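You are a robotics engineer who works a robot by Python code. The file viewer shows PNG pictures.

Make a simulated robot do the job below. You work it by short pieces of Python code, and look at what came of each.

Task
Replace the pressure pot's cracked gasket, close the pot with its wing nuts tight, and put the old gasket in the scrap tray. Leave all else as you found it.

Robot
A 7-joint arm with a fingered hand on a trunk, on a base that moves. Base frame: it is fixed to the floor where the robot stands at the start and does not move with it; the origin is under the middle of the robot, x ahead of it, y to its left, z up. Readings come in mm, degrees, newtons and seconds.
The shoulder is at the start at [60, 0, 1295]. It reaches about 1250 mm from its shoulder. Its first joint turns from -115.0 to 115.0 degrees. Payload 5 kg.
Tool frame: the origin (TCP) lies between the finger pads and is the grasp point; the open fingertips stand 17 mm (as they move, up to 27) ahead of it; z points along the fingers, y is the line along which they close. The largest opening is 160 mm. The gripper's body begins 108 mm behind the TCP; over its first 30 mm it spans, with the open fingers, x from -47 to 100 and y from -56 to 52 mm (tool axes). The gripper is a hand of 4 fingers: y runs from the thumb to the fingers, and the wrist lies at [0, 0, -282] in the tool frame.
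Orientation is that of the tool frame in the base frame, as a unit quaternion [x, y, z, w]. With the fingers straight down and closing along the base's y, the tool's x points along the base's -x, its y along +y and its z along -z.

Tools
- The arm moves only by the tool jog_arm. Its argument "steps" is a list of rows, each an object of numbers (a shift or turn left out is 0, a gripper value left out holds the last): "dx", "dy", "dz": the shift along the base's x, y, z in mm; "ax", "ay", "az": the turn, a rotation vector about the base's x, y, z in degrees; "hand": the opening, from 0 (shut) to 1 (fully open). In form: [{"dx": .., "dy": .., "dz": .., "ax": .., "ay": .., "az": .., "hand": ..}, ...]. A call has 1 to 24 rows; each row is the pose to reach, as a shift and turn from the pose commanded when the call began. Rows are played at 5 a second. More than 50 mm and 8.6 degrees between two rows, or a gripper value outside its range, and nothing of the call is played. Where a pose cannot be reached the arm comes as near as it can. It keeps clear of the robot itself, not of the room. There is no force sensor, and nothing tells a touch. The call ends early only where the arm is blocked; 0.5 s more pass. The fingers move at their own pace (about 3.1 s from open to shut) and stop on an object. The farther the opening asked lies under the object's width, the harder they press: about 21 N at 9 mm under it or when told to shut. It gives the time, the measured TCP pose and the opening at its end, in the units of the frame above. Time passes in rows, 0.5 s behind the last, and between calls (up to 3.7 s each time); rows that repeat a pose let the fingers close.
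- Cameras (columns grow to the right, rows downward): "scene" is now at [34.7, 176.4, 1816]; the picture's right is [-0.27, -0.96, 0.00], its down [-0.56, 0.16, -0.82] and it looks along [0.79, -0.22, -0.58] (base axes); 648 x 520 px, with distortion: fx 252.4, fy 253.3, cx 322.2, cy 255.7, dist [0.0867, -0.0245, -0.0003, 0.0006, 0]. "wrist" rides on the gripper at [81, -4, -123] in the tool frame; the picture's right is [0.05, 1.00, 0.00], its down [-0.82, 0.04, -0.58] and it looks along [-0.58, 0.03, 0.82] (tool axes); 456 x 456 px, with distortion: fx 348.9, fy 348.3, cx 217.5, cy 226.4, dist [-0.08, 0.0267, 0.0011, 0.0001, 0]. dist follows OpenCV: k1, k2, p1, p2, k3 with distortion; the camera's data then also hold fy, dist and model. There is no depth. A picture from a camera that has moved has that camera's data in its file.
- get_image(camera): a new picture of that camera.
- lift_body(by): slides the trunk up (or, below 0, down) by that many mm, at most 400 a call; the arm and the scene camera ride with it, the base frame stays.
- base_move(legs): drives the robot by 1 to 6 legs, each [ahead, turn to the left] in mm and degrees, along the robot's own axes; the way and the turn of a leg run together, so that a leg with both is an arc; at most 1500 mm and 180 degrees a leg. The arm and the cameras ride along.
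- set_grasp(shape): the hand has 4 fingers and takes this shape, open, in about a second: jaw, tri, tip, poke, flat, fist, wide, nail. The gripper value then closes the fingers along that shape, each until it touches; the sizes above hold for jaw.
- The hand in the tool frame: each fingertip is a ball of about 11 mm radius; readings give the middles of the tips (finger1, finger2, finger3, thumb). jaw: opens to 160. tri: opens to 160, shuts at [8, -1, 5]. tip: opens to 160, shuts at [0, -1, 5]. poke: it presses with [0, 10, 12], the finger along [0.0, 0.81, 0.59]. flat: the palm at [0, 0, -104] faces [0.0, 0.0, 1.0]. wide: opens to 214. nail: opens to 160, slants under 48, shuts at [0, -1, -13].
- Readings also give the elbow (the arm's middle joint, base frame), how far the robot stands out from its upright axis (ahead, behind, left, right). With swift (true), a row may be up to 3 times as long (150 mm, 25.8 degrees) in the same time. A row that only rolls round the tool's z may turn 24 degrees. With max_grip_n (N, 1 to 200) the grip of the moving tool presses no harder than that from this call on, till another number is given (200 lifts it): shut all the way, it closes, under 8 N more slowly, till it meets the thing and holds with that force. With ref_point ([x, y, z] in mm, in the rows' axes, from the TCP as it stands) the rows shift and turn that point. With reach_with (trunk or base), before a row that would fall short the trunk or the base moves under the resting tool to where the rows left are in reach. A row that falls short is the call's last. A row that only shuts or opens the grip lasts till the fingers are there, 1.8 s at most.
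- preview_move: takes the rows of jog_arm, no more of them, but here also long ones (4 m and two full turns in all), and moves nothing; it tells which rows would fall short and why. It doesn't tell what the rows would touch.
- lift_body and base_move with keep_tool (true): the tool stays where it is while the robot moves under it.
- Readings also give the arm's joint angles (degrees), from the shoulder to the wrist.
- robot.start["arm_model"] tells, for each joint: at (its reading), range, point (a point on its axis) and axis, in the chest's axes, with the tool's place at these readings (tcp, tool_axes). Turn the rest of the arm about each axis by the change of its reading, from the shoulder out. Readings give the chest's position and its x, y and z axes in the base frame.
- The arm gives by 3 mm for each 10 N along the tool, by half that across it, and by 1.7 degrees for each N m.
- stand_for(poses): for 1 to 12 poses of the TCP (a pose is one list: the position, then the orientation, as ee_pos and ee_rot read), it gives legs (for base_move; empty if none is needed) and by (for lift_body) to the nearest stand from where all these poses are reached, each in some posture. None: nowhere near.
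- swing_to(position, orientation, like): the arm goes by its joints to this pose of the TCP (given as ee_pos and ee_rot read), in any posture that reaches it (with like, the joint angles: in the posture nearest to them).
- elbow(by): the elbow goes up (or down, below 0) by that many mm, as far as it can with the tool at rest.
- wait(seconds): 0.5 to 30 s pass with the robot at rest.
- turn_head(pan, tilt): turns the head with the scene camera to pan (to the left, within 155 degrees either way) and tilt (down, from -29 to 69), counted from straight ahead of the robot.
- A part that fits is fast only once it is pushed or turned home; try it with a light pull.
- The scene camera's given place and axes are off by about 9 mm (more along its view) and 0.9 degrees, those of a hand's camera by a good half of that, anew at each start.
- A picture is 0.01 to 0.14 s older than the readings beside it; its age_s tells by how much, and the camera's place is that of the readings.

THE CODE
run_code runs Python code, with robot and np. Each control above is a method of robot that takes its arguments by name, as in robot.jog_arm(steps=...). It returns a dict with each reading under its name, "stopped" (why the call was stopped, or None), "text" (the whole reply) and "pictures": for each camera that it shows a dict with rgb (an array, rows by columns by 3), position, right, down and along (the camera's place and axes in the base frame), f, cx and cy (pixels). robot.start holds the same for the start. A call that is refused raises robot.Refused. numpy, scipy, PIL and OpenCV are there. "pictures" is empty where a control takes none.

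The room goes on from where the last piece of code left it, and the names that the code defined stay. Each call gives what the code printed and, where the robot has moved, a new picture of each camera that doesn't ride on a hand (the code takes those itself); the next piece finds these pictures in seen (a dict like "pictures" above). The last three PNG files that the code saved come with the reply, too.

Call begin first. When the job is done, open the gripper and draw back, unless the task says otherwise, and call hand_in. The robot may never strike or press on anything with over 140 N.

Request:
begin()

```text
The code runs in /workdir/runs/start0.
time: 0.0
ee_pos: [628.4, -115.9, 1183.4]
ee_rot: [0.0, 1.0, 0.0, 0.0]
gripper_width: 160.0
shape: jaw
fingertips: [[30.2, 89.5, 6.7], [0.9, 89.5, 7.3], [-30.2, 89.5, 6.1], [0.1, -92.0, 4.8]]
joint angles: [29.2, 21.5, 21.3, 112.9, -10.4, 47.4, -92.2]
elbow: [257.5, -93.2, 1747.9]
trunk travel left (down, up): [-650.0, 340.0]
robot x, y, heading: [0.1, -1.3, 0.0]
stands out: [683.0, 310.0, 350.0, 350.0]
chest position: [-0.1, -0.5, 1293.6]
chest axes: [[1.0, 0.0, -0.0001], [0.0, 1.0, 0.0], [0.0001, 0.0, 1.0]]
head pan, tilt: [-15.8, 35.3]
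at 0 s; pictures: scene
```

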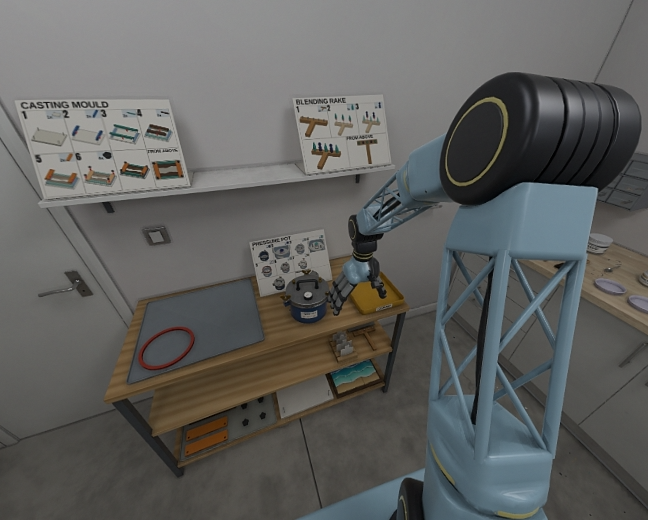

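```python
import json, numpy as np, cv2
from PIL import Image
s=robot.start
for k,v in s.items():
    if k not in('pictures',): print(k, v)
for k,v in s['pictures'].items():
    print(k,{a:b for a,b in v.items() if a!='rgb'})
r=robot.get_image(camera='wrist')
print(r.keys())
for k,v in r['pictures'].items():
    print(k,{a:b for a,b in v.items() if a!='rgb'})
    Image.fromarray(v['rgb']).resize((912,912),Image.LANCZOS).save('w.png')
im=s['pictures']['scene']['rgb']
Image.fromarray(im[200:360,220:430]).resize((1260,960),Image.LANCZOS).save('s.png')
```

```text
stopped None
text time: 0.0
ee_pos: [628.4, -115.9, 1183.4]
ee_rot: [0.0, 1.0, 0.0, 0.0]
gripper_width: 160.0
shape: jaw
fingertips: [[30.2, 89.5, 6.7], [0.9, 89.5, 7.3], [-30.2, 89.5, 6.1], [0.1, -92.0, 4.8]]
joint angles: [29.2, 21.5, 21.3, 112.9, -10.4, 47.4, -92.2]
elbow: [257.5, -93.2, 1747.9]
trunk travel left (down, up): [-650.0, 340.0]
robot x, y, heading: [0.1, -1.3, 0.0]
stands out: [683.0, 310.0, 350.0, 350.0]
chest position: [-0.1, -0.5, 1293.6]
chest axes: [[1.0, 0.0, -0.0001], [0.0, 1.0, 0.0], [0.0001, 0.0, 1.0]]
head pan, tilt: [-15.8, 35.3]
time 0.0
ee_pos [628.4, -115.9, 1183.4]
ee_rot [0.0, 1.0, 0.0, 0.0]
gripper_width 160.0
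shape jaw
fingertips [[30.2, 89.5, 6.7], [0.9, 89.5, 7.3], [-30.2, 89.5, 6.1], [0.1, -92.0, 4.8]]
joint angles [29.2, 21.5, 21.3, 112.9, -10.4, 47.4, -92.2]
elbow [257.5, -93.2, 1747.9]
trunk travel left (down, up) [-650.0, 340.0]
robot x, y, heading [0.1, -1.3, 0.0]
stands out [683.0, 310.0, 350.0, 350.0]
chest position [-0.1, -0.5, 1293.6]
chest axes [[1.0, 0.0, -0.0001], [0.0, 1.0, 0.0], [0.0001, 0.0, 1.0]]
head pan, tilt [-15.8, 35.3]
arm_model {'at': [29.2, 21.53, 21.34, 112.87, -10.4, 47.43, -92.16], 'range': [[-112.0, 112.0], [-18.0, 155.0], [-147.0, 147.0], [2.0, 147.0], [-164.0, 164.0], [-115.0, 115.0], [-172.0, 172.0]], 'point': [[59.9, 0.0, -99.9], [59.9, 0.0, 0.1], [107.9, -26.8, 139.4], [260.1, -93.9, 449.7], [397.1, -106.8, 381.3], [627.7, -115.3, 169.3], [627.7, -115.3, 99.3]], 'axis': [[0.0001, 0.0, -1.0], [0.4879, 0.8729, 0.0], [0.3202, -0.179, 0.9303], [0.1588, 0.9782, 0.1336], [0.736, -0.0271, -0.6764], [0.0375, 0.9993, 0.0007], [0.0001, 0.0007, -1.0]], 'slides': [False, False, False, False, False, False, False], 'tcp': [627.7, -115.1, -112.4], 'tool_axes': [[-1.0, -0.0002, -0.0001], [-0.0002, 1.0, 0.0007], [0.0001, 0.0007, -1.0]]}
scene {'position': array([  34.7,  176.4, 1816. ]), 'right': array([-0.273, -0.962,  0.   ]), 'down': array([-0.5557,  0.1577, -0.8163]), 'along': array([ 0.7853, -0.2229, -0.5777]), 'f': 252.4, 'cx': 322.2, 'cy': 255.7, 'fy': 253.3, 'dist': array([ 0.0867, -0.0245, -0.0003,  0.0006,  0.    ]), 'model': 'radial', 'age_s': 0.026}
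wrist {'position': array([ 548.6, -118.9, 1304.7]), 'right': array([-0.0511,  0.9987,  0.0011]), 'down': array([0.8151, 0.041 , 0.5779]), 'along': array([ 0.5771,  0.0305, -0.8162]), 'f': 348.9, 'cx': 217.5, 'cy': 226.4, 'fy': 348.3, 'dist': array([-0.08  ,  0.0267,  0.0011,  0.0001,  0.    ]), 'model': 'radial', 'age_s': 0.028}
dict_keys(['stopped', 'text', 'taken', 'pictures'])
wrist {'position': array([ 548.6, -118.9, 1304.7]), 'right': array([-0.0511,  0.9987,  0.0011]), 'down': array([0.8151, 0.041 , 0.5779]), 'along': array([ 0.5771,  0.0305, -0.8162]), 'f': 348.9, 'cx': 217.5, 'cy': 226.4, 'fy': 348.3, 'dist': array([-0.08  ,  0.0267,  0.0011,  0.0001,  0.    ]), 'model': 'radial', 'age_s': 0.028}
at 0 s; pictures: w.png, s.png
```

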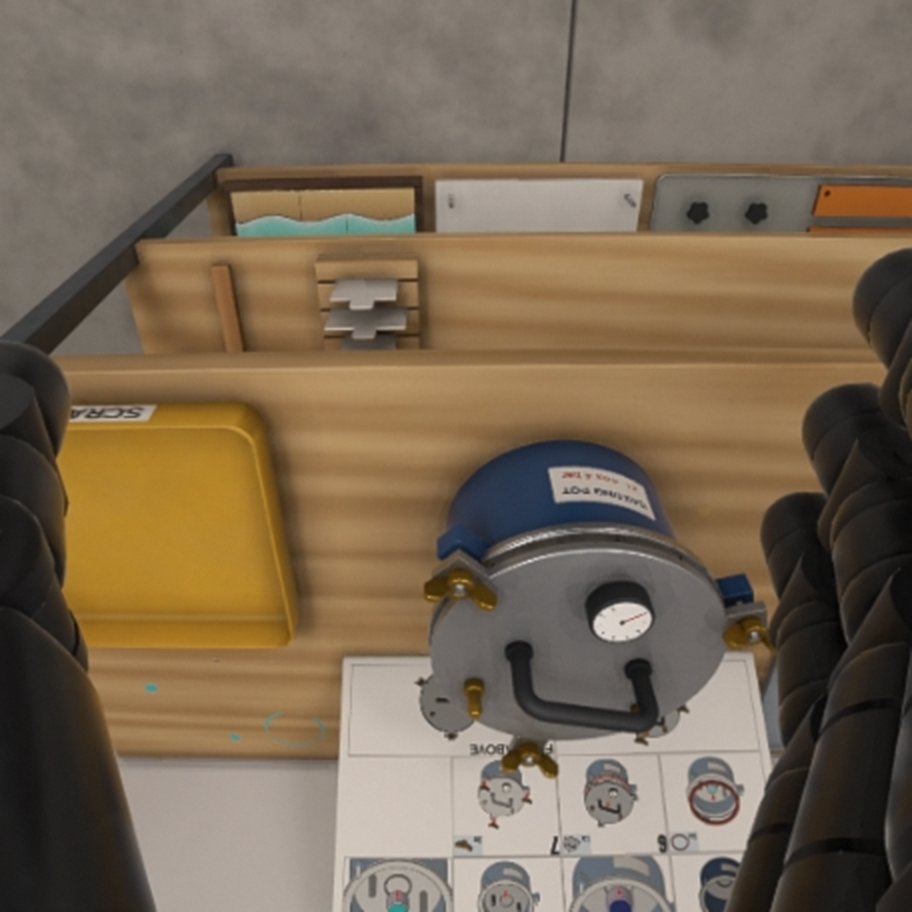

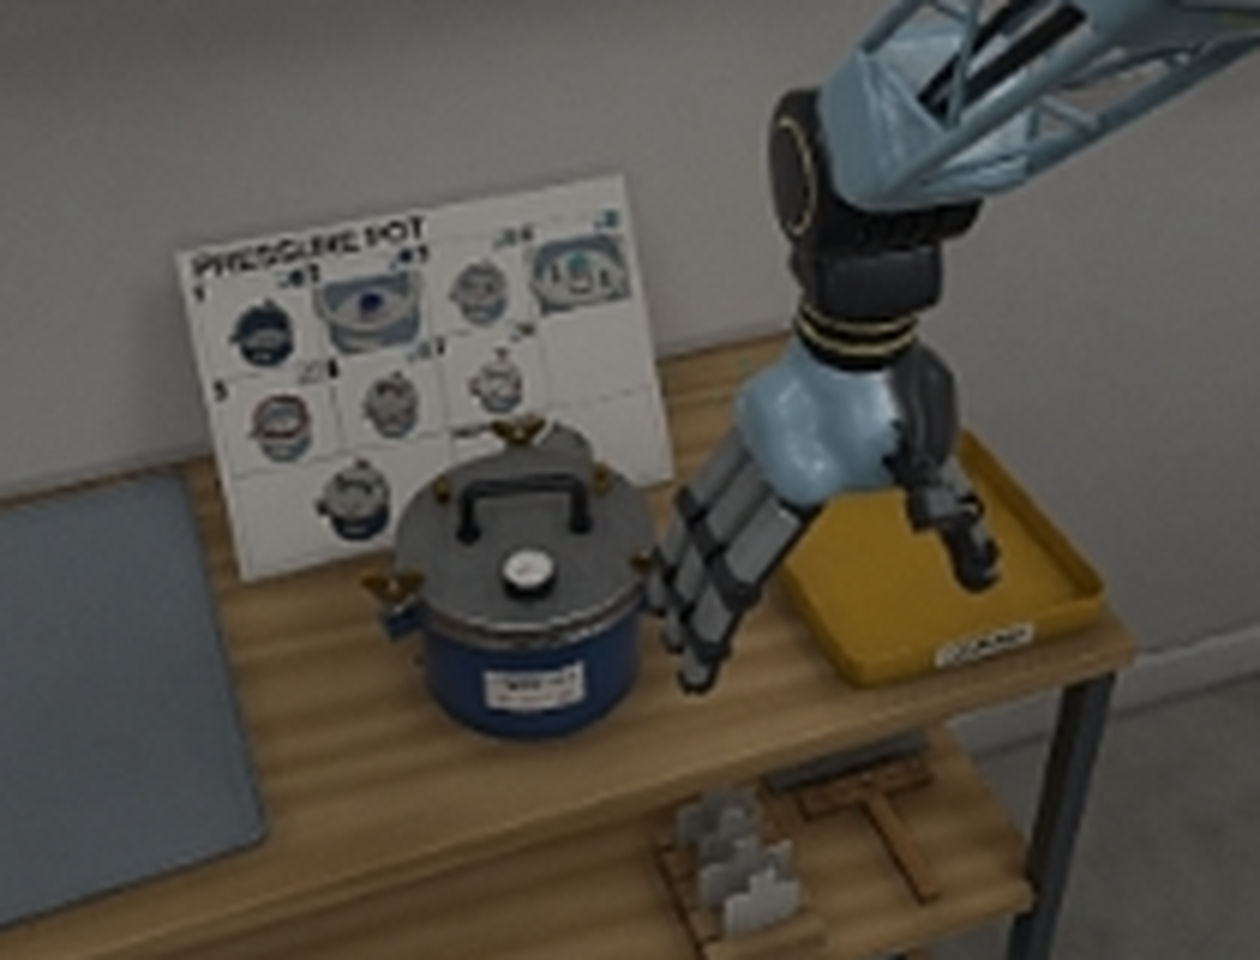

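```python
from scipy.spatial.transform import Rotation as Rot, Slerp
from scipy.optimize import least_squares
np.set_printoptions(precision=2,suppress=True,linewidth=160)
def K(p): return np.array([[p['f'],0,p['cx']],[0,p.get('fy',p['f']),p['cy']],[0,0,1.]])
def Rc(p):
    M=np.array([p['right'],p['down'],p['along']],float)
    u,_,v=np.linalg.svd(M); return u@v
def ray(p,uv):
    n=cv2.undistortPointsIter(np.array([[uv]],float),K(p),np.array(p['dist'],float),None,None,(3,50,1e-9))[0,0]
    d=Rc(p).T@np.array([n[0],n[1],1.]); return np.array(p['position'],float),d/np.linalg.norm(d)
def proj(p,X):
    X=np.atleast_2d(np.array(X,float)); c=(X-p['position'])@Rc(p).T
    uv,_=cv2.projectPoints(c,np.zeros(3),np.zeros(3),K(p),np.array(p['dist'],float)); return uv[:,0]
def onz(p,uv,z):
    o,d=ray(p,uv); return o+d*(z-o[2])/d[2]
def tri(obs):
    A=np.zeros((3,3));b=np.zeros(3);R=[]
    for p,uv in obs:
        o,d=ray(p,uv);M=np.eye(3)-np.outer(d,d);A+=M;b+=M@o;R.append((M,o))
    X=np.linalg.solve(A,b); return X,[round(float(np.linalg.norm(M@(X-o))),1) for M,o in R]
S0=robot.start['pictures']['scene'];W0=robot.start['pictures']['wrist']
def sc(u,v): return (220+u/6-0.42,200+v/6-0.42)
def wc(u,v): return (u/2-.25,v/2-.25)
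for n,a,b in [('gauge',(528,568),(622,621)),('nutL',(393,582),(750,634)),('nutB',(519,428),(529,759)),('sheet bl',(243,580),(752,654)),('sheet br',(673,478),(343,658)),('tray fl',(858,682),(245,406))]:
    print(n,tri([(S0,sc(*a)),(W0,wc(*b))]))
```

```text
gauge (array([ 861.33,   11.32, 1017.22]), [7.5, 7.5])
nutL (array([894.5 , 110.02, 997.39]), [7.0, 7.0])
nutB (array([1028.65,  -21.44, 1012.13]), [4.9, 4.9])
sheet bl (array([1081.85,  226.11,  858.54]), [9.4, 9.4])
sheet br (array([1065.62, -173.58,  892.74]), [6.6, 6.6])
tray fl (array([ 846.65, -263.74,  819.45]), [7.2, 7.2])
at 0 s; pictures: none, as the robot has not moved
```

```python
st={'pos':np.array(robot.start['ee_pos']),'rot':Rot.from_quat(robot.start['ee_rot']),'hand':1.0}
last=robot.start
def upd(r,quiet=False):
    global last
    last=r
    if not quiet:
        print('t',r.get('time'),'pos',r['ee_pos'],'rot',r['ee_rot'],'w',r['gripper_width'],'stop',r['stopped'],'q',r['joint angles'])
    return r
def rows_to(p0,R0,p1,R1,step=30,astep=6,hand=None,pb=None,Rb=None):
    pb=p0 if pb is None else pb; Rb=R0 if Rb is None else Rb
    d=np.array(p1,float)-p0; rv=(R1*R0.inv()).as_rotvec()
    n=max(1,int(np.ceil(max(np.linalg.norm(d)/step,np.degrees(np.linalg.norm(rv))/astep)-1e-6)))
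    out=[]
    for i in range(1,n+1):
        out.append((p0+d*i/n,Rot.from_rotvec(rv*i/n)*R0,hand))
    return out
def play(wp,quiet=False,**kw):
    r=None
    while wp:
        ch,wp=wp[:24],wp[24:]
        rows=[]
        for p,R,h in ch:
            d=p-st['pos'];a=np.degrees((R*st['rot'].inv()).as_rotvec())
            row=dict(dx=float(d[0]),dy=float(d[1]),dz=float(d[2]),ax=float(a[0]),ay=float(a[1]),az=float(a[2]))
            if h is not None: row['hand']=float(h); st['hand']=h
            rows.append(row)
        r=robot.jog_arm(steps=rows,**kw)
        st['pos']=np.array(ch[-1][0],float);st['rot']=ch[-1][1]
        err=np.linalg.norm(np.array(r['ee_pos'])-st['pos']);ea=np.degrees((Rot.from_quat(r['ee_rot'])*st['rot'].inv()).magnitude())
        if r['stopped'] or err>6 or ea>4:
            print('!! err',round(err,1),round(ea,1),r['stopped']); print(r['text'])
            if r['stopped']:
                st['pos']=np.array(r['ee_pos']);st['rot']=Rot.from_quat(r['ee_rot'])
                break
    return upd(r,quiet)
def move(p=None,R=None,step=30,astep=6,hand=None,quiet=False,**kw):
    p=st['pos'] if p is None else np.array(p,float);R=st['rot'] if R is None else R
    return play(rows_to(st['pos'],st['rot'],p,R,step,astep,hand),quiet,**kw)
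def rel(d,**kw): return move(st['pos']+np.array(d,float),**kw)
def sync(r):
    st['pos']=np.array(r['ee_pos']);st['rot']=Rot.from_quat(r['ee_rot']);return upd(r)
DOWN=Rot.from_quat([0,1,0,0])
def ori(yaw=0,pitch=0,roll=0):
    # pitch>0: fingers point forward
    return Rot.from_euler('z',yaw,degrees=True)*Rot.from_euler('y',-pitch,degrees=True)*Rot.from_euler('x',roll,degrees=True)*DOWN
P={}
def snap(name,cam='wrist',save=True,scale=2):
    p=robot.get_image(camera=cam)['pictures'][cam];P[name]=p
    p['tcp']=np.array(last['ee_pos']);p['tr']=Rot.from_quat(last['ee_rot'])
    if save:
        im=Image.fromarray(p['rgb']);im.resize((im.width*scale,im.height*scale),Image.LANCZOS).save(name+'.png')
    return p
def crop(p,box,scale,fn,gamma=1,rot=0):
    im=p['rgb'][box[1]:box[3],box[0]:box[2]]
    if gamma!=1: im=(255*(im/255.)**gamma).astype(np.uint8)
    im=Image.fromarray(im);im=im.resize((im.width*scale,im.height*scale),Image.BICUBIC)
    if rot: im=im.rotate(rot,expand=True)
    im.save(fn)
for uv in [(40,204),(190,190),(394,168)]:
    o,d=ray(S0,uv); print([ (o+d*(x-o[0])/d[0]).round() for x in (1000,1100,1200)])
for uv in [(105,401),(409,309),(140,300),(350,256)]:
    print(onz(S0,uv,840))
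r=move([800,20,1200],ori(0,25))
snap('a1')
Image.open('a1.png').rotate(180).save('a1.png')
```

```text
[array([1000.,  796., 1471.]), array([1100.,  861., 1435.]), array([1200.,  925., 1399.])]
[array([1000.,  384., 1480.]), array([1100.,  405., 1445.]), array([1200.,  427., 1410.])]
[array([1000., -410., 1494.]), array([1100., -471., 1461.]), array([1200., -532., 1427.])]
[710.37 793.33 840.  ]
[ 788.7  -498.26  840.  ]
[1237.37  822.53  840.  ]
[1307.5  -377.72  840.  ]
t 2.1 pos [798.6, 22.3, 1198.9] rot [0.0, 0.977, 0.0, 0.214] w 160.0 stop None q [11.2, 25.8, 16.6, 106.8, -19.9, 24.8, -71.3]
at 2 s; pictures: scene, a1.png
```

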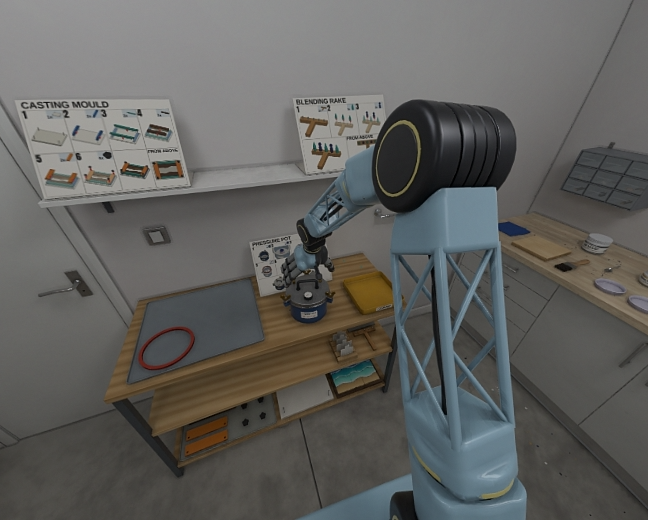

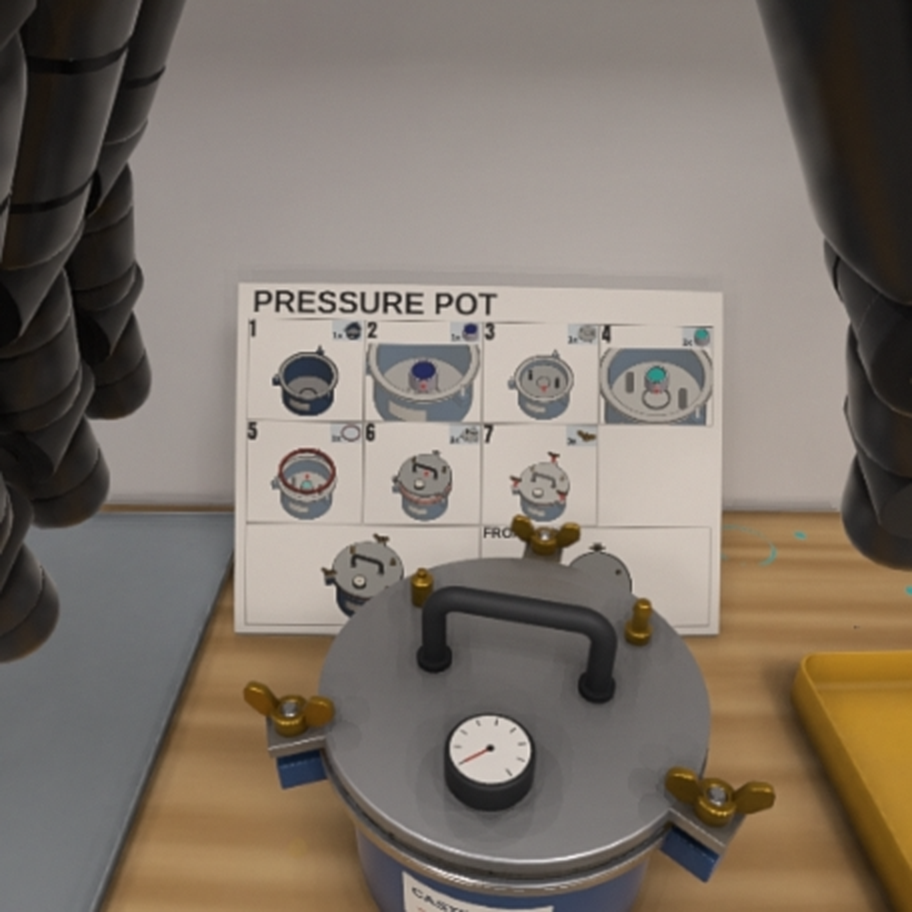

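```python
A=P['a1']
def rc(u,v): return (455-(u/2-.25),455-(v/2-.25))
for n,a,b in [('gauge',(490,748),(622,621)),('nutL',(290,710),(750,634)),('nutB',(546,535),(529,759)),('nutR',(717,797),(460,590)),('sheet bl',(235,632),(752,654)),('sheet br',(719,633),(343,658)),('spot',(800,535),(235,737)),('hfootL',(434,657),(638,667)),('hfootR',(597,686),(519,652))]:
    print(n,tri([(A,rc(*a)),(W0,wc(*b))]))
crop(S0,(20,80,420,230),3,'s.png')
```

```text
gauge (array([ 876.89,   14.95, 1013.13]), [0.3, 0.3])
nutL (array([905.07, 114.03, 996.55]), [0.9, 0.9])
nutB (array([1058.97,  -17.86,  998.95]), [0.2, 0.2])
nutR (array([866.87, -86.62, 999.91]), [0.7, 0.7])
sheet bl (array([1087.55,  225.77,  864.57]), [1.3, 1.3])
sheet br (array([1127.75, -182.58,  851.64]), [0.1, 0.1])
spot (array([1294.33, -315.19,  841.86]), [0.1, 0.1])
hfootL (array([951.13,  47.4 , 990.53]), [0.0, 0.0])
hfootR (array([934.94, -40.67, 992.27]), [0.4, 0.4])
at 2 s; pictures: s.png
```

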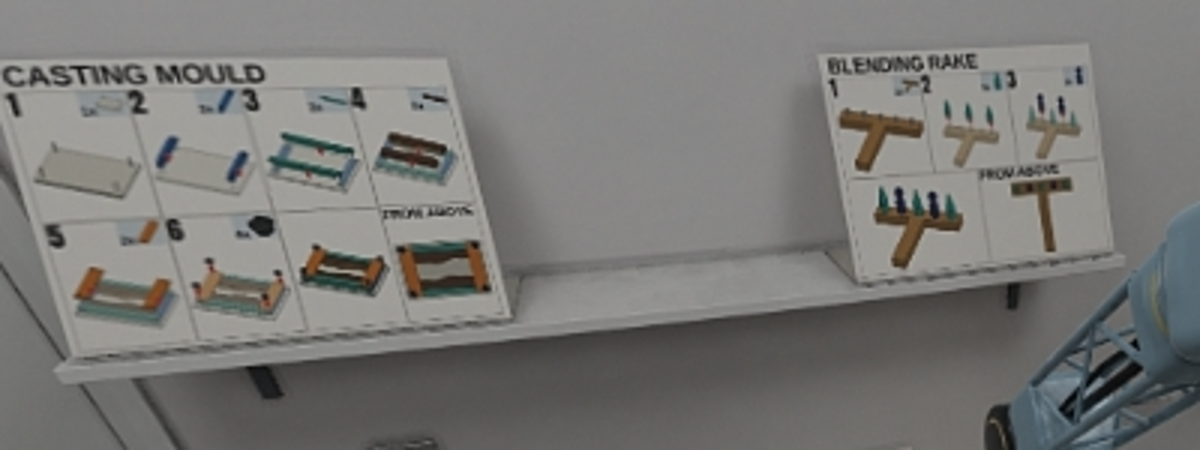

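```python
print(onz(A,rc(110,510),848),onz(A,rc(830,510),848))
for b,f in [((230,168),(230,184))]:
    o,d=ray(S0,b);X=o+d*(1285-o[0])/d[0];print(X,onz(S0,f,X[2]))
r=move([960,20,1170],ori(0,25))
snap('a2')
crop(P['a2'],(40,60,420,360),3,'a2.png',rot=180)
```

```text
[1271.05  433.2   848.  ] [1336.94 -363.39  848.  ]
[1285.    256.22 1465.48] [1073.1   255.44 1465.48]
t 3.8 pos [958.3, 20.6, 1168.4] rot [-0.001, 0.977, 0.0, 0.213] w 160.0 stop None q [8.8, 43.4, 16.5, 80.0, -21.0, 34.5, -74.1]
at 4 s; pictures: scene, a2.png
```

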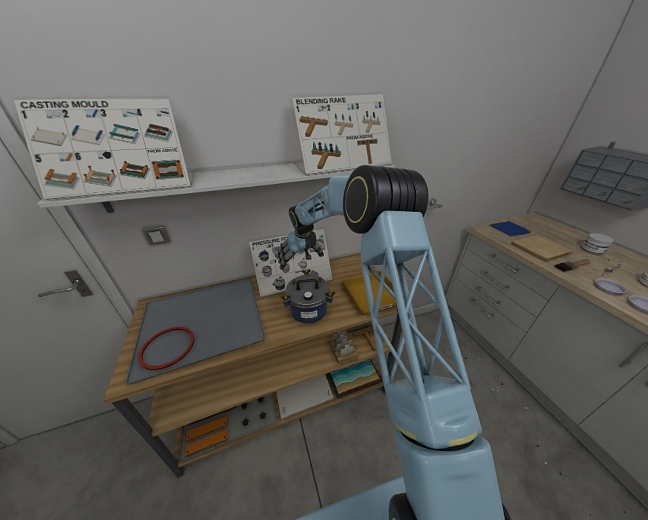

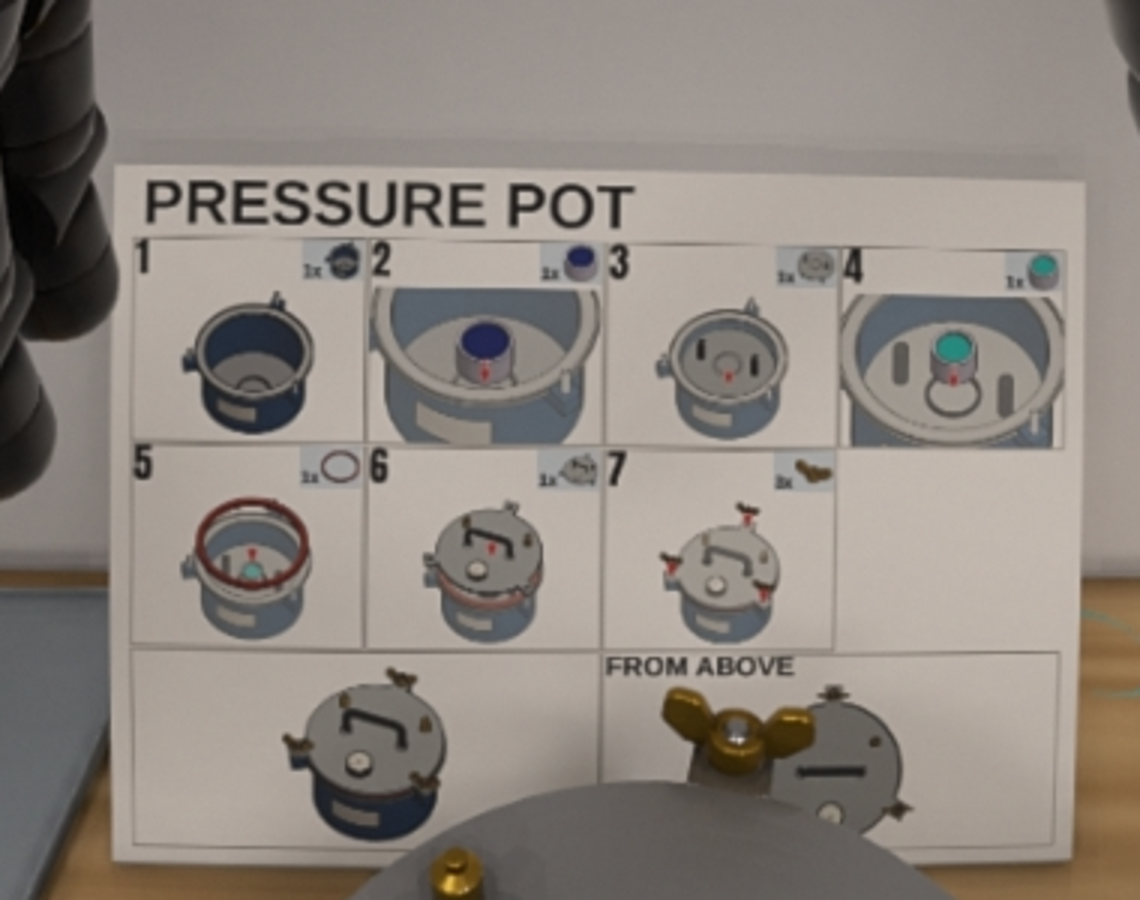

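```python
B=P['a2']
def c2(u,v): return (419-(u/3-.33),359-(v/3-.33))
print(tri([(A,rc(238,283)),(B,c2(114,165))]),tri([(A,rc(723,292)),(B,c2(1085,183))]))
print(tri([(A,rc(546,535)),(B,c2(738,731)),(W0,wc(529,759))]))
r=move([860,20,1180],ori(0,0))
r=robot.base_move(legs=[[230,0]],keep_tool=True);print(r['text']);sync(r)
```

```text
(array([1271.45,  252.82, 1101.86]), [0.2, 0.2]) (array([1263.02, -168.53, 1112.14]), [0.0, 0.0])
(array([1059.54,  -18.25,  998.91]), [0.6, 1.0, 0.4])
t 5.2 pos [859.6, 20.2, 1180.1] rot [-0.003, 1.0, 0.0, 0.002] w 160.0 stop None q [10.3, 43.9, 20.0, 74.8, -15.3, 63.7, -79.0]
time: 10.3
ee_pos: [858.9, 17.0, 1178.0]
ee_rot: [0.0, 1.0, 0.001, 0.001]
gripper_width: 160.0
shape: jaw
fingertips: [[29.7, 90.2, 6.4], [0.1, 89.8, 5.0], [-30.3, 89.4, 6.5], [0.1, -92.0, 4.8]]
joint angles: [16.9, 21.0, 22.7, 114.5, -10.9, 46.4, -78.3]
elbow: [502.0, -49.5, 1747.0]
trunk travel left (down, up): [-650.0, 340.0]
robot x, y, heading: [228.6, -3.7, -0.2]
stands out: [691.0, 310.0, 350.0, 350.0]
chest position: [229.8, -0.5, 1296.4]
chest axes: [[1.0, -0.0044, -0.0004], [0.0044, 1.0, -0.0001], [0.0004, 0.0001, 1.0]]
head pan, tilt: [-15.8, 35.3]
t 10.3 pos [858.9, 17.0, 1178.0] rot [0.0, 1.0, 0.001, 0.001] w 160.0 stop None q [16.9, 21.0, 22.7, 114.5, -10.9, 46.4, -78.3]
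at 10 s; pictures: scene
```

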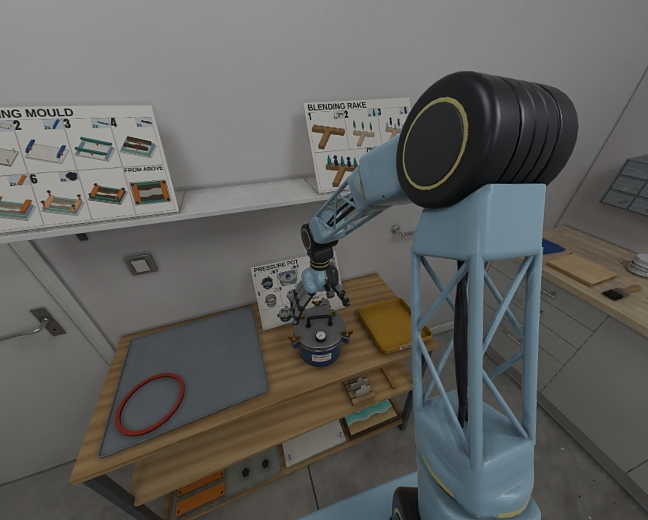

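```python
CAM=np.array([81,-4,-123.]);CAL=np.array([-0.577,0.03,0.816])
def lookpose(T,R,d): return np.array(T,float)-R.apply(CAM+CAL*d)
print(lookpose([940,0,1000],ori(0,-15),260))
r=move(lookpose([940,0,1000],ori(0,-15),260),ori(0,-15));robot.wait(seconds=0.5);snap('b1')
r=move(lookpose([940,0,1000],ori(60,0),260),ori(60,0));robot.wait(seconds=0.5);snap('b2')
r=move(lookpose([940,0,1000],ori(-60,0),260),ori(-60,0));robot.wait(seconds=0.5);snap('b3')
```

```text
[ 896.41   -3.8  1103.99]
t 11.4 pos [896.4, -3.6, 1106.1] rot [-0.001, 0.992, 0.001, -0.13] w 160.0 stop None q [14.7, 37.3, 20.1, 99.7, -13.0, 60.7, -79.2]
t 14.5 pos [909.7, -59.8, 1090.9] rot [-0.5, 0.866, -0.001, -0.001] w 160.0 stop None q [30.9, 35.5, 33.3, 109.2, -27.8, 43.6, -132.1]
t 19.3 pos [902.3, 59.9, 1088.6] rot [0.501, 0.865, 0.0, -0.001] w 160.0 stop None q [-2.4, 30.7, 4.3, 110.3, -3.5, 39.1, -21.3]
at 20 s; pictures: scene, b1.png, b2.png, b3.png
```

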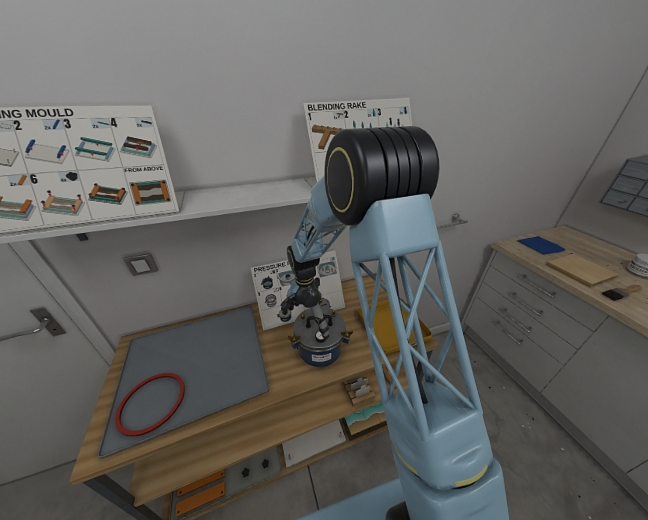

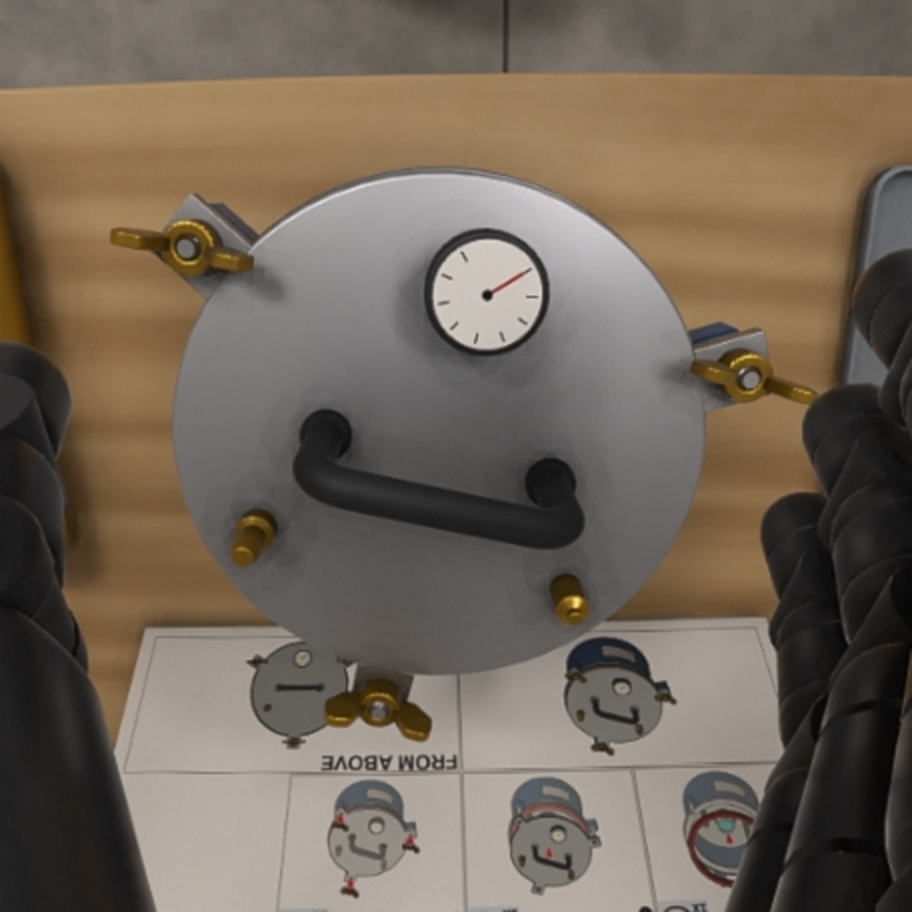

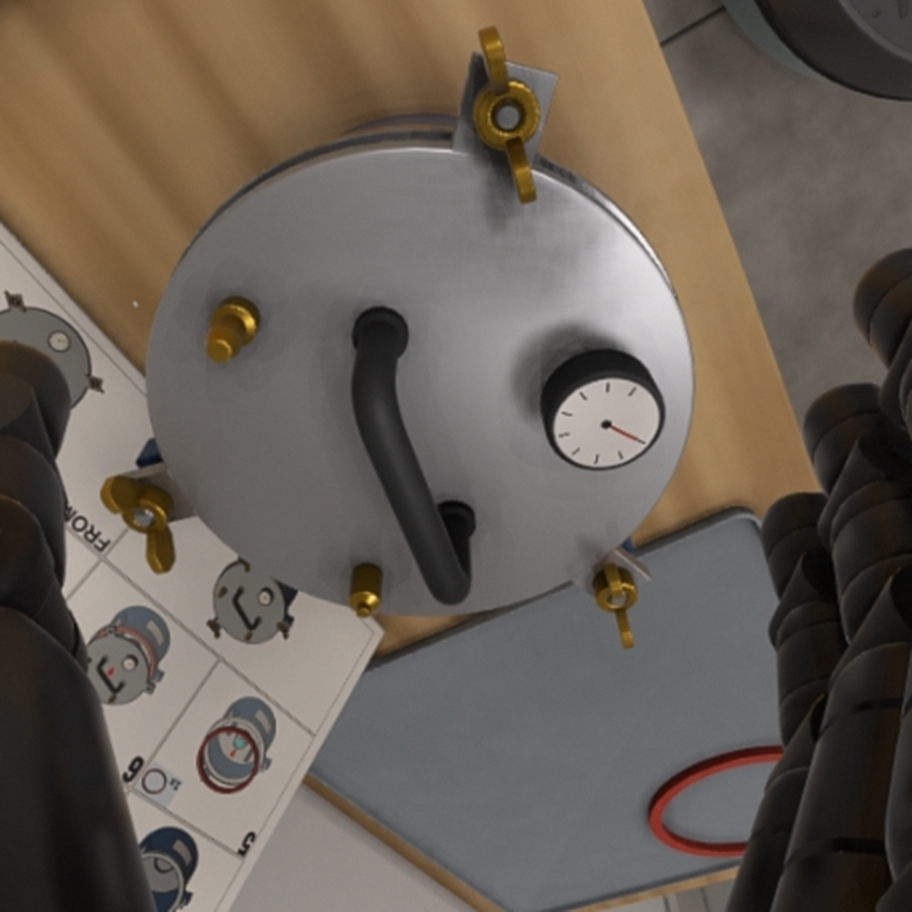

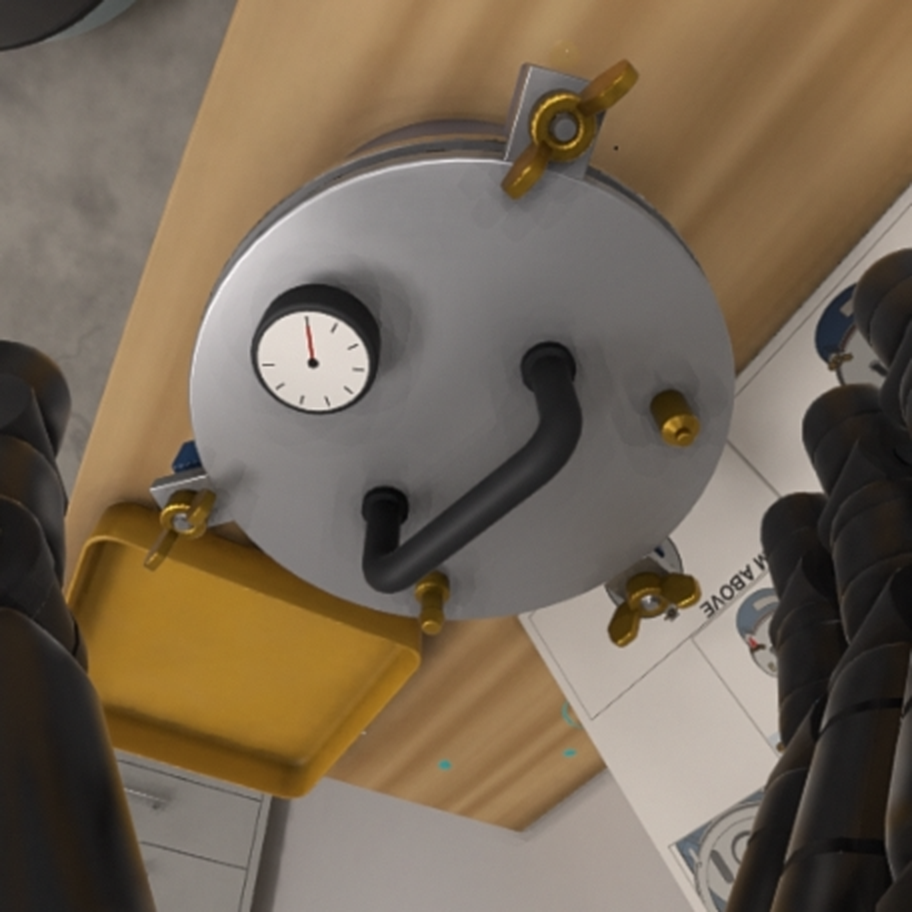

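```python
def view(name,T,R,d,**kw):
    p=lookpose(T,R,d);print(name,p)
    r=move(p,R,quiet=True);upd(robot.wait(seconds=0.5));return snap(name,**kw)
view('b4',[940,0,1000],ori(-120,0),270)
view('b5',[940,0,1000],Rot.from_euler('y',-15,degrees=True)*ori(-175,0),270)
view('b6',[940,0,1000],Rot.from_euler('y',-10,degrees=True)*ori(-90,-20),260)
```

```text
b4 [ 973.84   66.82 1097.32]
t 22.7 pos [976.2, 67.1, 1098.2] rot [0.866, 0.5, 0.002, 0.001] w 160.0 stop None q [-13.5, 36.6, -10.4, 98.3, 8.7, 45.7, 28.9]
b5 [ 986.43   10.6  1113.19]
t 25.6 pos [988.4, 11.3, 1113.6] rot [0.99, 0.044, 0.133, 0.005] w 160.0 stop None q [-18.3, 31.9, -21.8, 108.7, 24.6, 27.9, 65.3]
b6 [ 917.61   34.36 1105.1 ]
t 29.5 pos [918.6, 34.7, 1106.4] rot [0.683, 0.704, 0.182, -0.061] w 160.0 stop None q [23.5, 30.4, 22.0, 115.0, 19.8, 30.1, -23.6]
at 29 s; pictures: scene, b4.png, b5.png, b6.png
```

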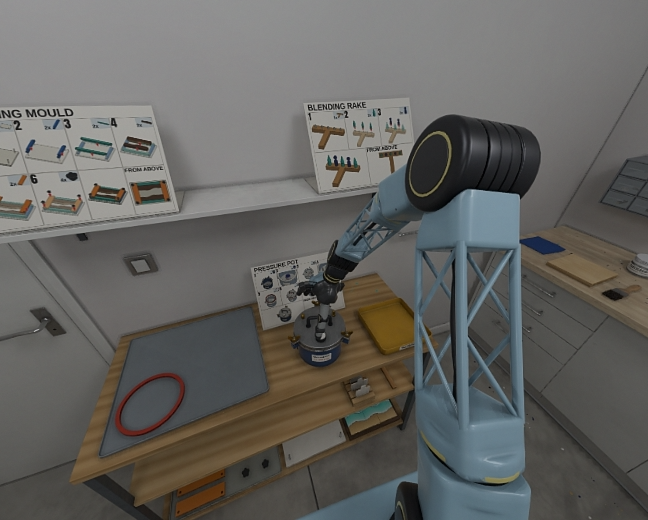

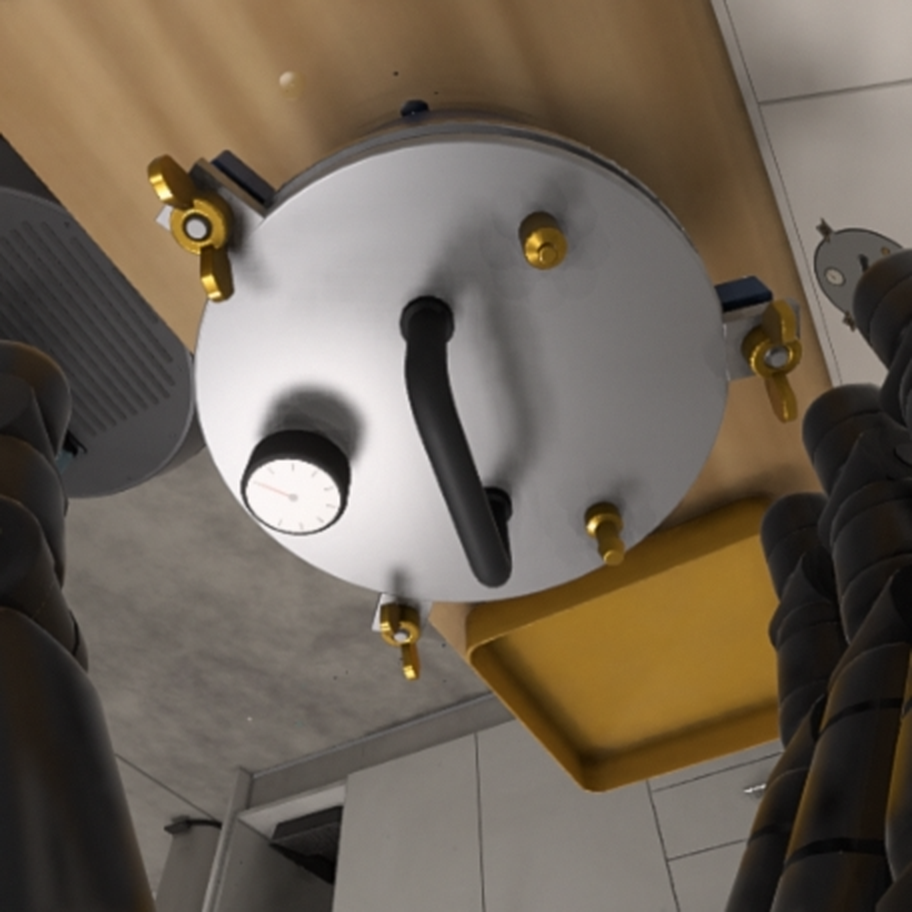

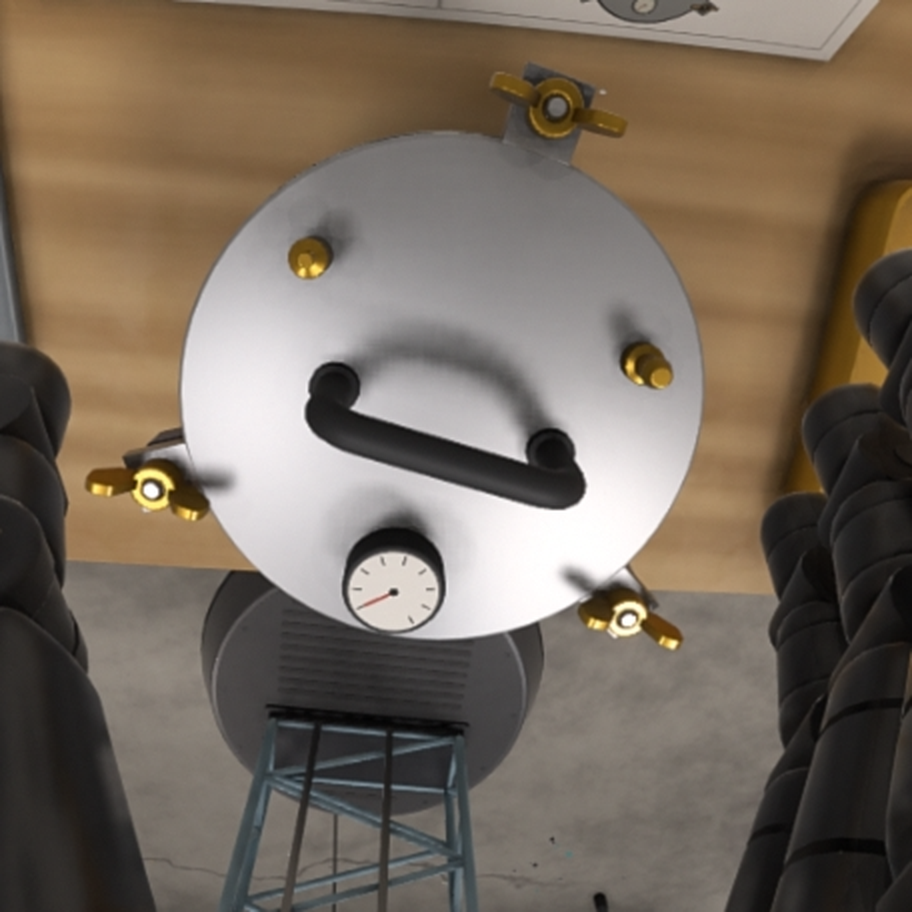

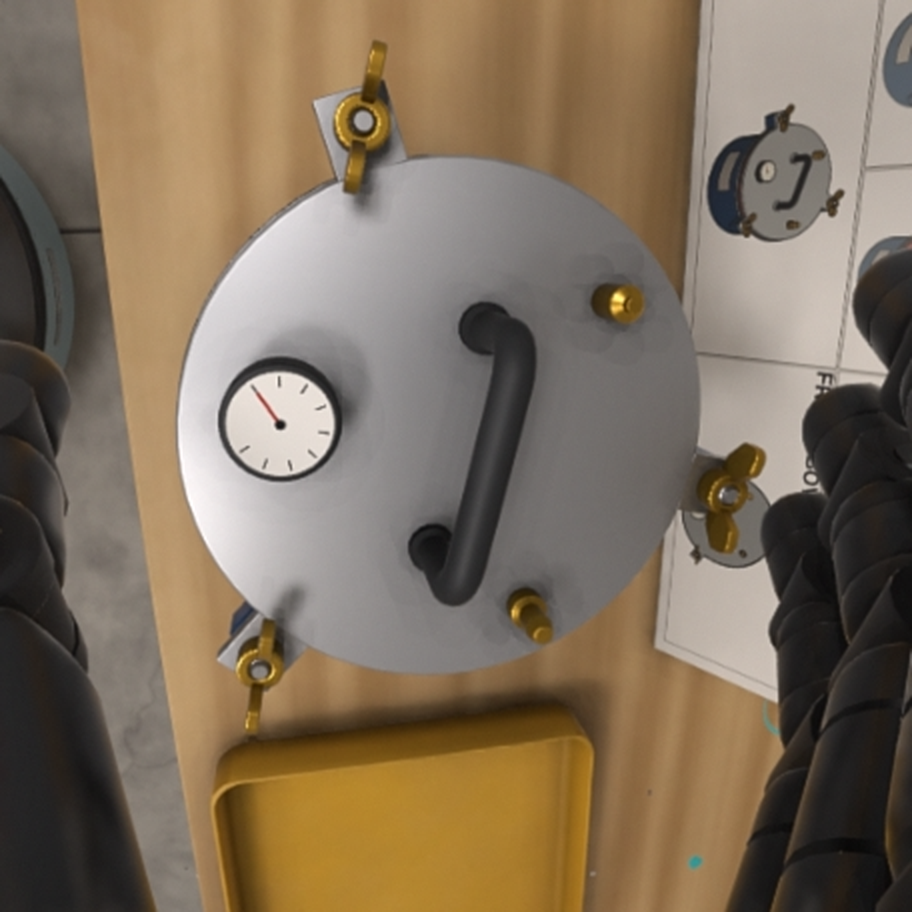

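```python
obs={'b1':dict(g=(487.5,295),R=(186,247),L=(749,377),B=(379,711),n=(243,558),v=(574,611)),
'b2':dict(g=(606.5,424.5),R=(508,117),L=(617,597),B=(143,517),n=(220,350),v=(365,608)),
'b3':dict(g=(313,363),L=(564,129),R=(181,521),B=(651,602),n=(431,628),v=(681,435)),
'b4':dict(g=(293,497),L=(197,228),B=(776,356),R=(401,635),n=(612,557),v=(547,253)),
'b5':dict(g=(394,592),B=(556,107),L=(152,490),R=(626,620),n=(660,377),v=(305,262)),
'b6':dict(g=(280,425),L=(364,121),B=(730,494),R=(260,668),n=(543,634),v=(626,303))}
names=['g','R','L','B','n','v']
def corr(p,x):
    q=dict(p);M=Rc(p)
    q['position']=np.array(p['position'])+M.T@x[:3]
    M2=Rot.from_rotvec(np.radians(x[3:6])).as_matrix()@M
    q['right'],q['down'],q['along']=M2;return q
X0=np.array([tri([(P[v],wc(*obs[v][n])) for v in obs])[0] for n in names]);print(X0)
def res(x):
    out=[]
    for i,v in enumerate(obs):
        q=corr(corr(P[v],x[:6]),x[24+6*i:30+6*i])
        out+=list((proj(q,x[6:24].reshape(6,3))-np.array([wc(*obs[v][n]) for n in names])).ravel()/0.4)
    out+=list(x[:3]/4)+list(x[3:6]/0.4)
    out+=list((x[24:].reshape(-1,6)/[.3,.3,.3,.08,.08,.08]).ravel())
    return np.array(out)
sol=least_squares(res,np.r_[np.zeros(6),X0.ravel(),np.zeros(36)])
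print(sol.x[:6]);print(sol.x[6:24].reshape(6,3));print(sol.x[24:].reshape(-1,6));print(np.sqrt(np.mean(sol.fun[:72]**2))*.4)
print(np.sqrt(np.diag(np.linalg.inv(sol.jac.T@sol.jac)))[:24])
for v in obs:
    p=P[v];Ri=p['tr'].inv();print(Ri.apply(p['position']-p['tcp']),Ri.apply(p['along'])*100,Ri.apply(p['right'])*100)
```

```text
[[ 883.59   12.41 1005.34]
 [ 873.2   -92.97  991.12]
 [ 910.7   114.85  991.49]
 [1072.57  -21.12  991.6 ]
 [ 986.48  -73.88 1008.04]
 [1009.43   58.   1002.36]]
[-1.13  0.22  1.21  0.13  0.23 -0.04]
[[ 883.3    12.24 1006.76]
 [ 872.78  -92.1   992.98]
 [ 910.52  113.67  992.96]
 [1070.58  -21.76  992.55]
 [ 985.    -73.79 1009.14]
 [1008.33   56.98 1003.11]]
[[-0.33 -0.02  0.36  0.02  0.09 -0.04]
 [ 0.16  0.04 -0.13  0.   -0.04 -0.01]
 [ 0.2  -0.31  0.14 -0.1  -0.05  0.05]
 [-0.11  0.17  0.03  0.06 -0.02  0.01]
 [-0.1   0.11 -0.28  0.03  0.05 -0.  ]
 [ 0.17  0.02 -0.11 -0.   -0.03 -0.01]]
0.3870211591317484
[0.8  0.76 3.81 0.11 0.17 0.29 0.92 0.46 1.21 1.2  1.45 1.27 0.83 1.7  1.24 1.89 0.84 1.25 0.78 1.16 1.21 1.04 0.93 1.21]
[  78.47   -2.81 -122.32] [-57.59   2.61  81.72] [ 4.75 99.89  0.15]
[  81.09   -5.61 -121.07] [-57.68   2.85  81.64] [ 4.89 99.87 -0.03]
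[  79.49   -4.68 -123.76] [-57.83   3.42  81.52] [ 5.61 99.84 -0.2 ]
[  82.22   -3.65 -122.01] [-57.7    2.75  81.63] [ 5.02 99.87  0.19]
[  81.64   -3.51 -121.41] [-57.72   3.02  81.6 ] [ 5.19 99.86 -0.03]
[  80.81   -3.79 -121.78] [-57.72   2.92  81.61] [ 5.   99.88 -0.04]
at 29 s; pictures: none, as the robot has not moved
```

```python
view('b7',[940,0,1000],ori(0,-10),400,save=False)
view('c1',[873,-92,990],ori(-10,25),230,save=False)
crop(P['c1'],(140,150,300,300),6,'c1.png',rot=180)
view('c2',[910,113,990],ori(-10,35),240,save=False)
crop(P['c2'],(140,150,300,300),6,'c2.png',rot=180)
Image.fromarray(np.hstack([P[n]['rgb'] for n in('b7','c1','c2')])).resize((2736//1,912),Image.LANCZOS).save('c3.png')
```

```text
b7 [ 827.8    -8.   1226.32]
t 33.4 pos [829.4, -7.8, 1227.4] rot [0.0, 0.996, 0.002, -0.089] w 160.0 stop None q [27.2, 21.2, 32.5, 109.6, -11.5, 63.1, -79.5]
c1 [ 799.42  -81.97 1026.77]
t 36.3 pos [799.7, -80.5, 1027.8] rot [0.083, 0.973, -0.017, 0.213] w 160.0 stop None q [-7.7, 27.1, -17.8, 141.7, -28.9, -14.3, -57.3]
c2 [ 821.93  125.28 1016.7 ]
t 38.7 pos [822.7, 125.2, 1018.3] rot [0.082, 0.951, -0.027, 0.298] w 160.0 stop None q [-52.0, 36.1, -32.5, 140.5, 8.4, -20.2, -59.4]
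at 39 s; pictures: scene, c1.png, c2.png
```

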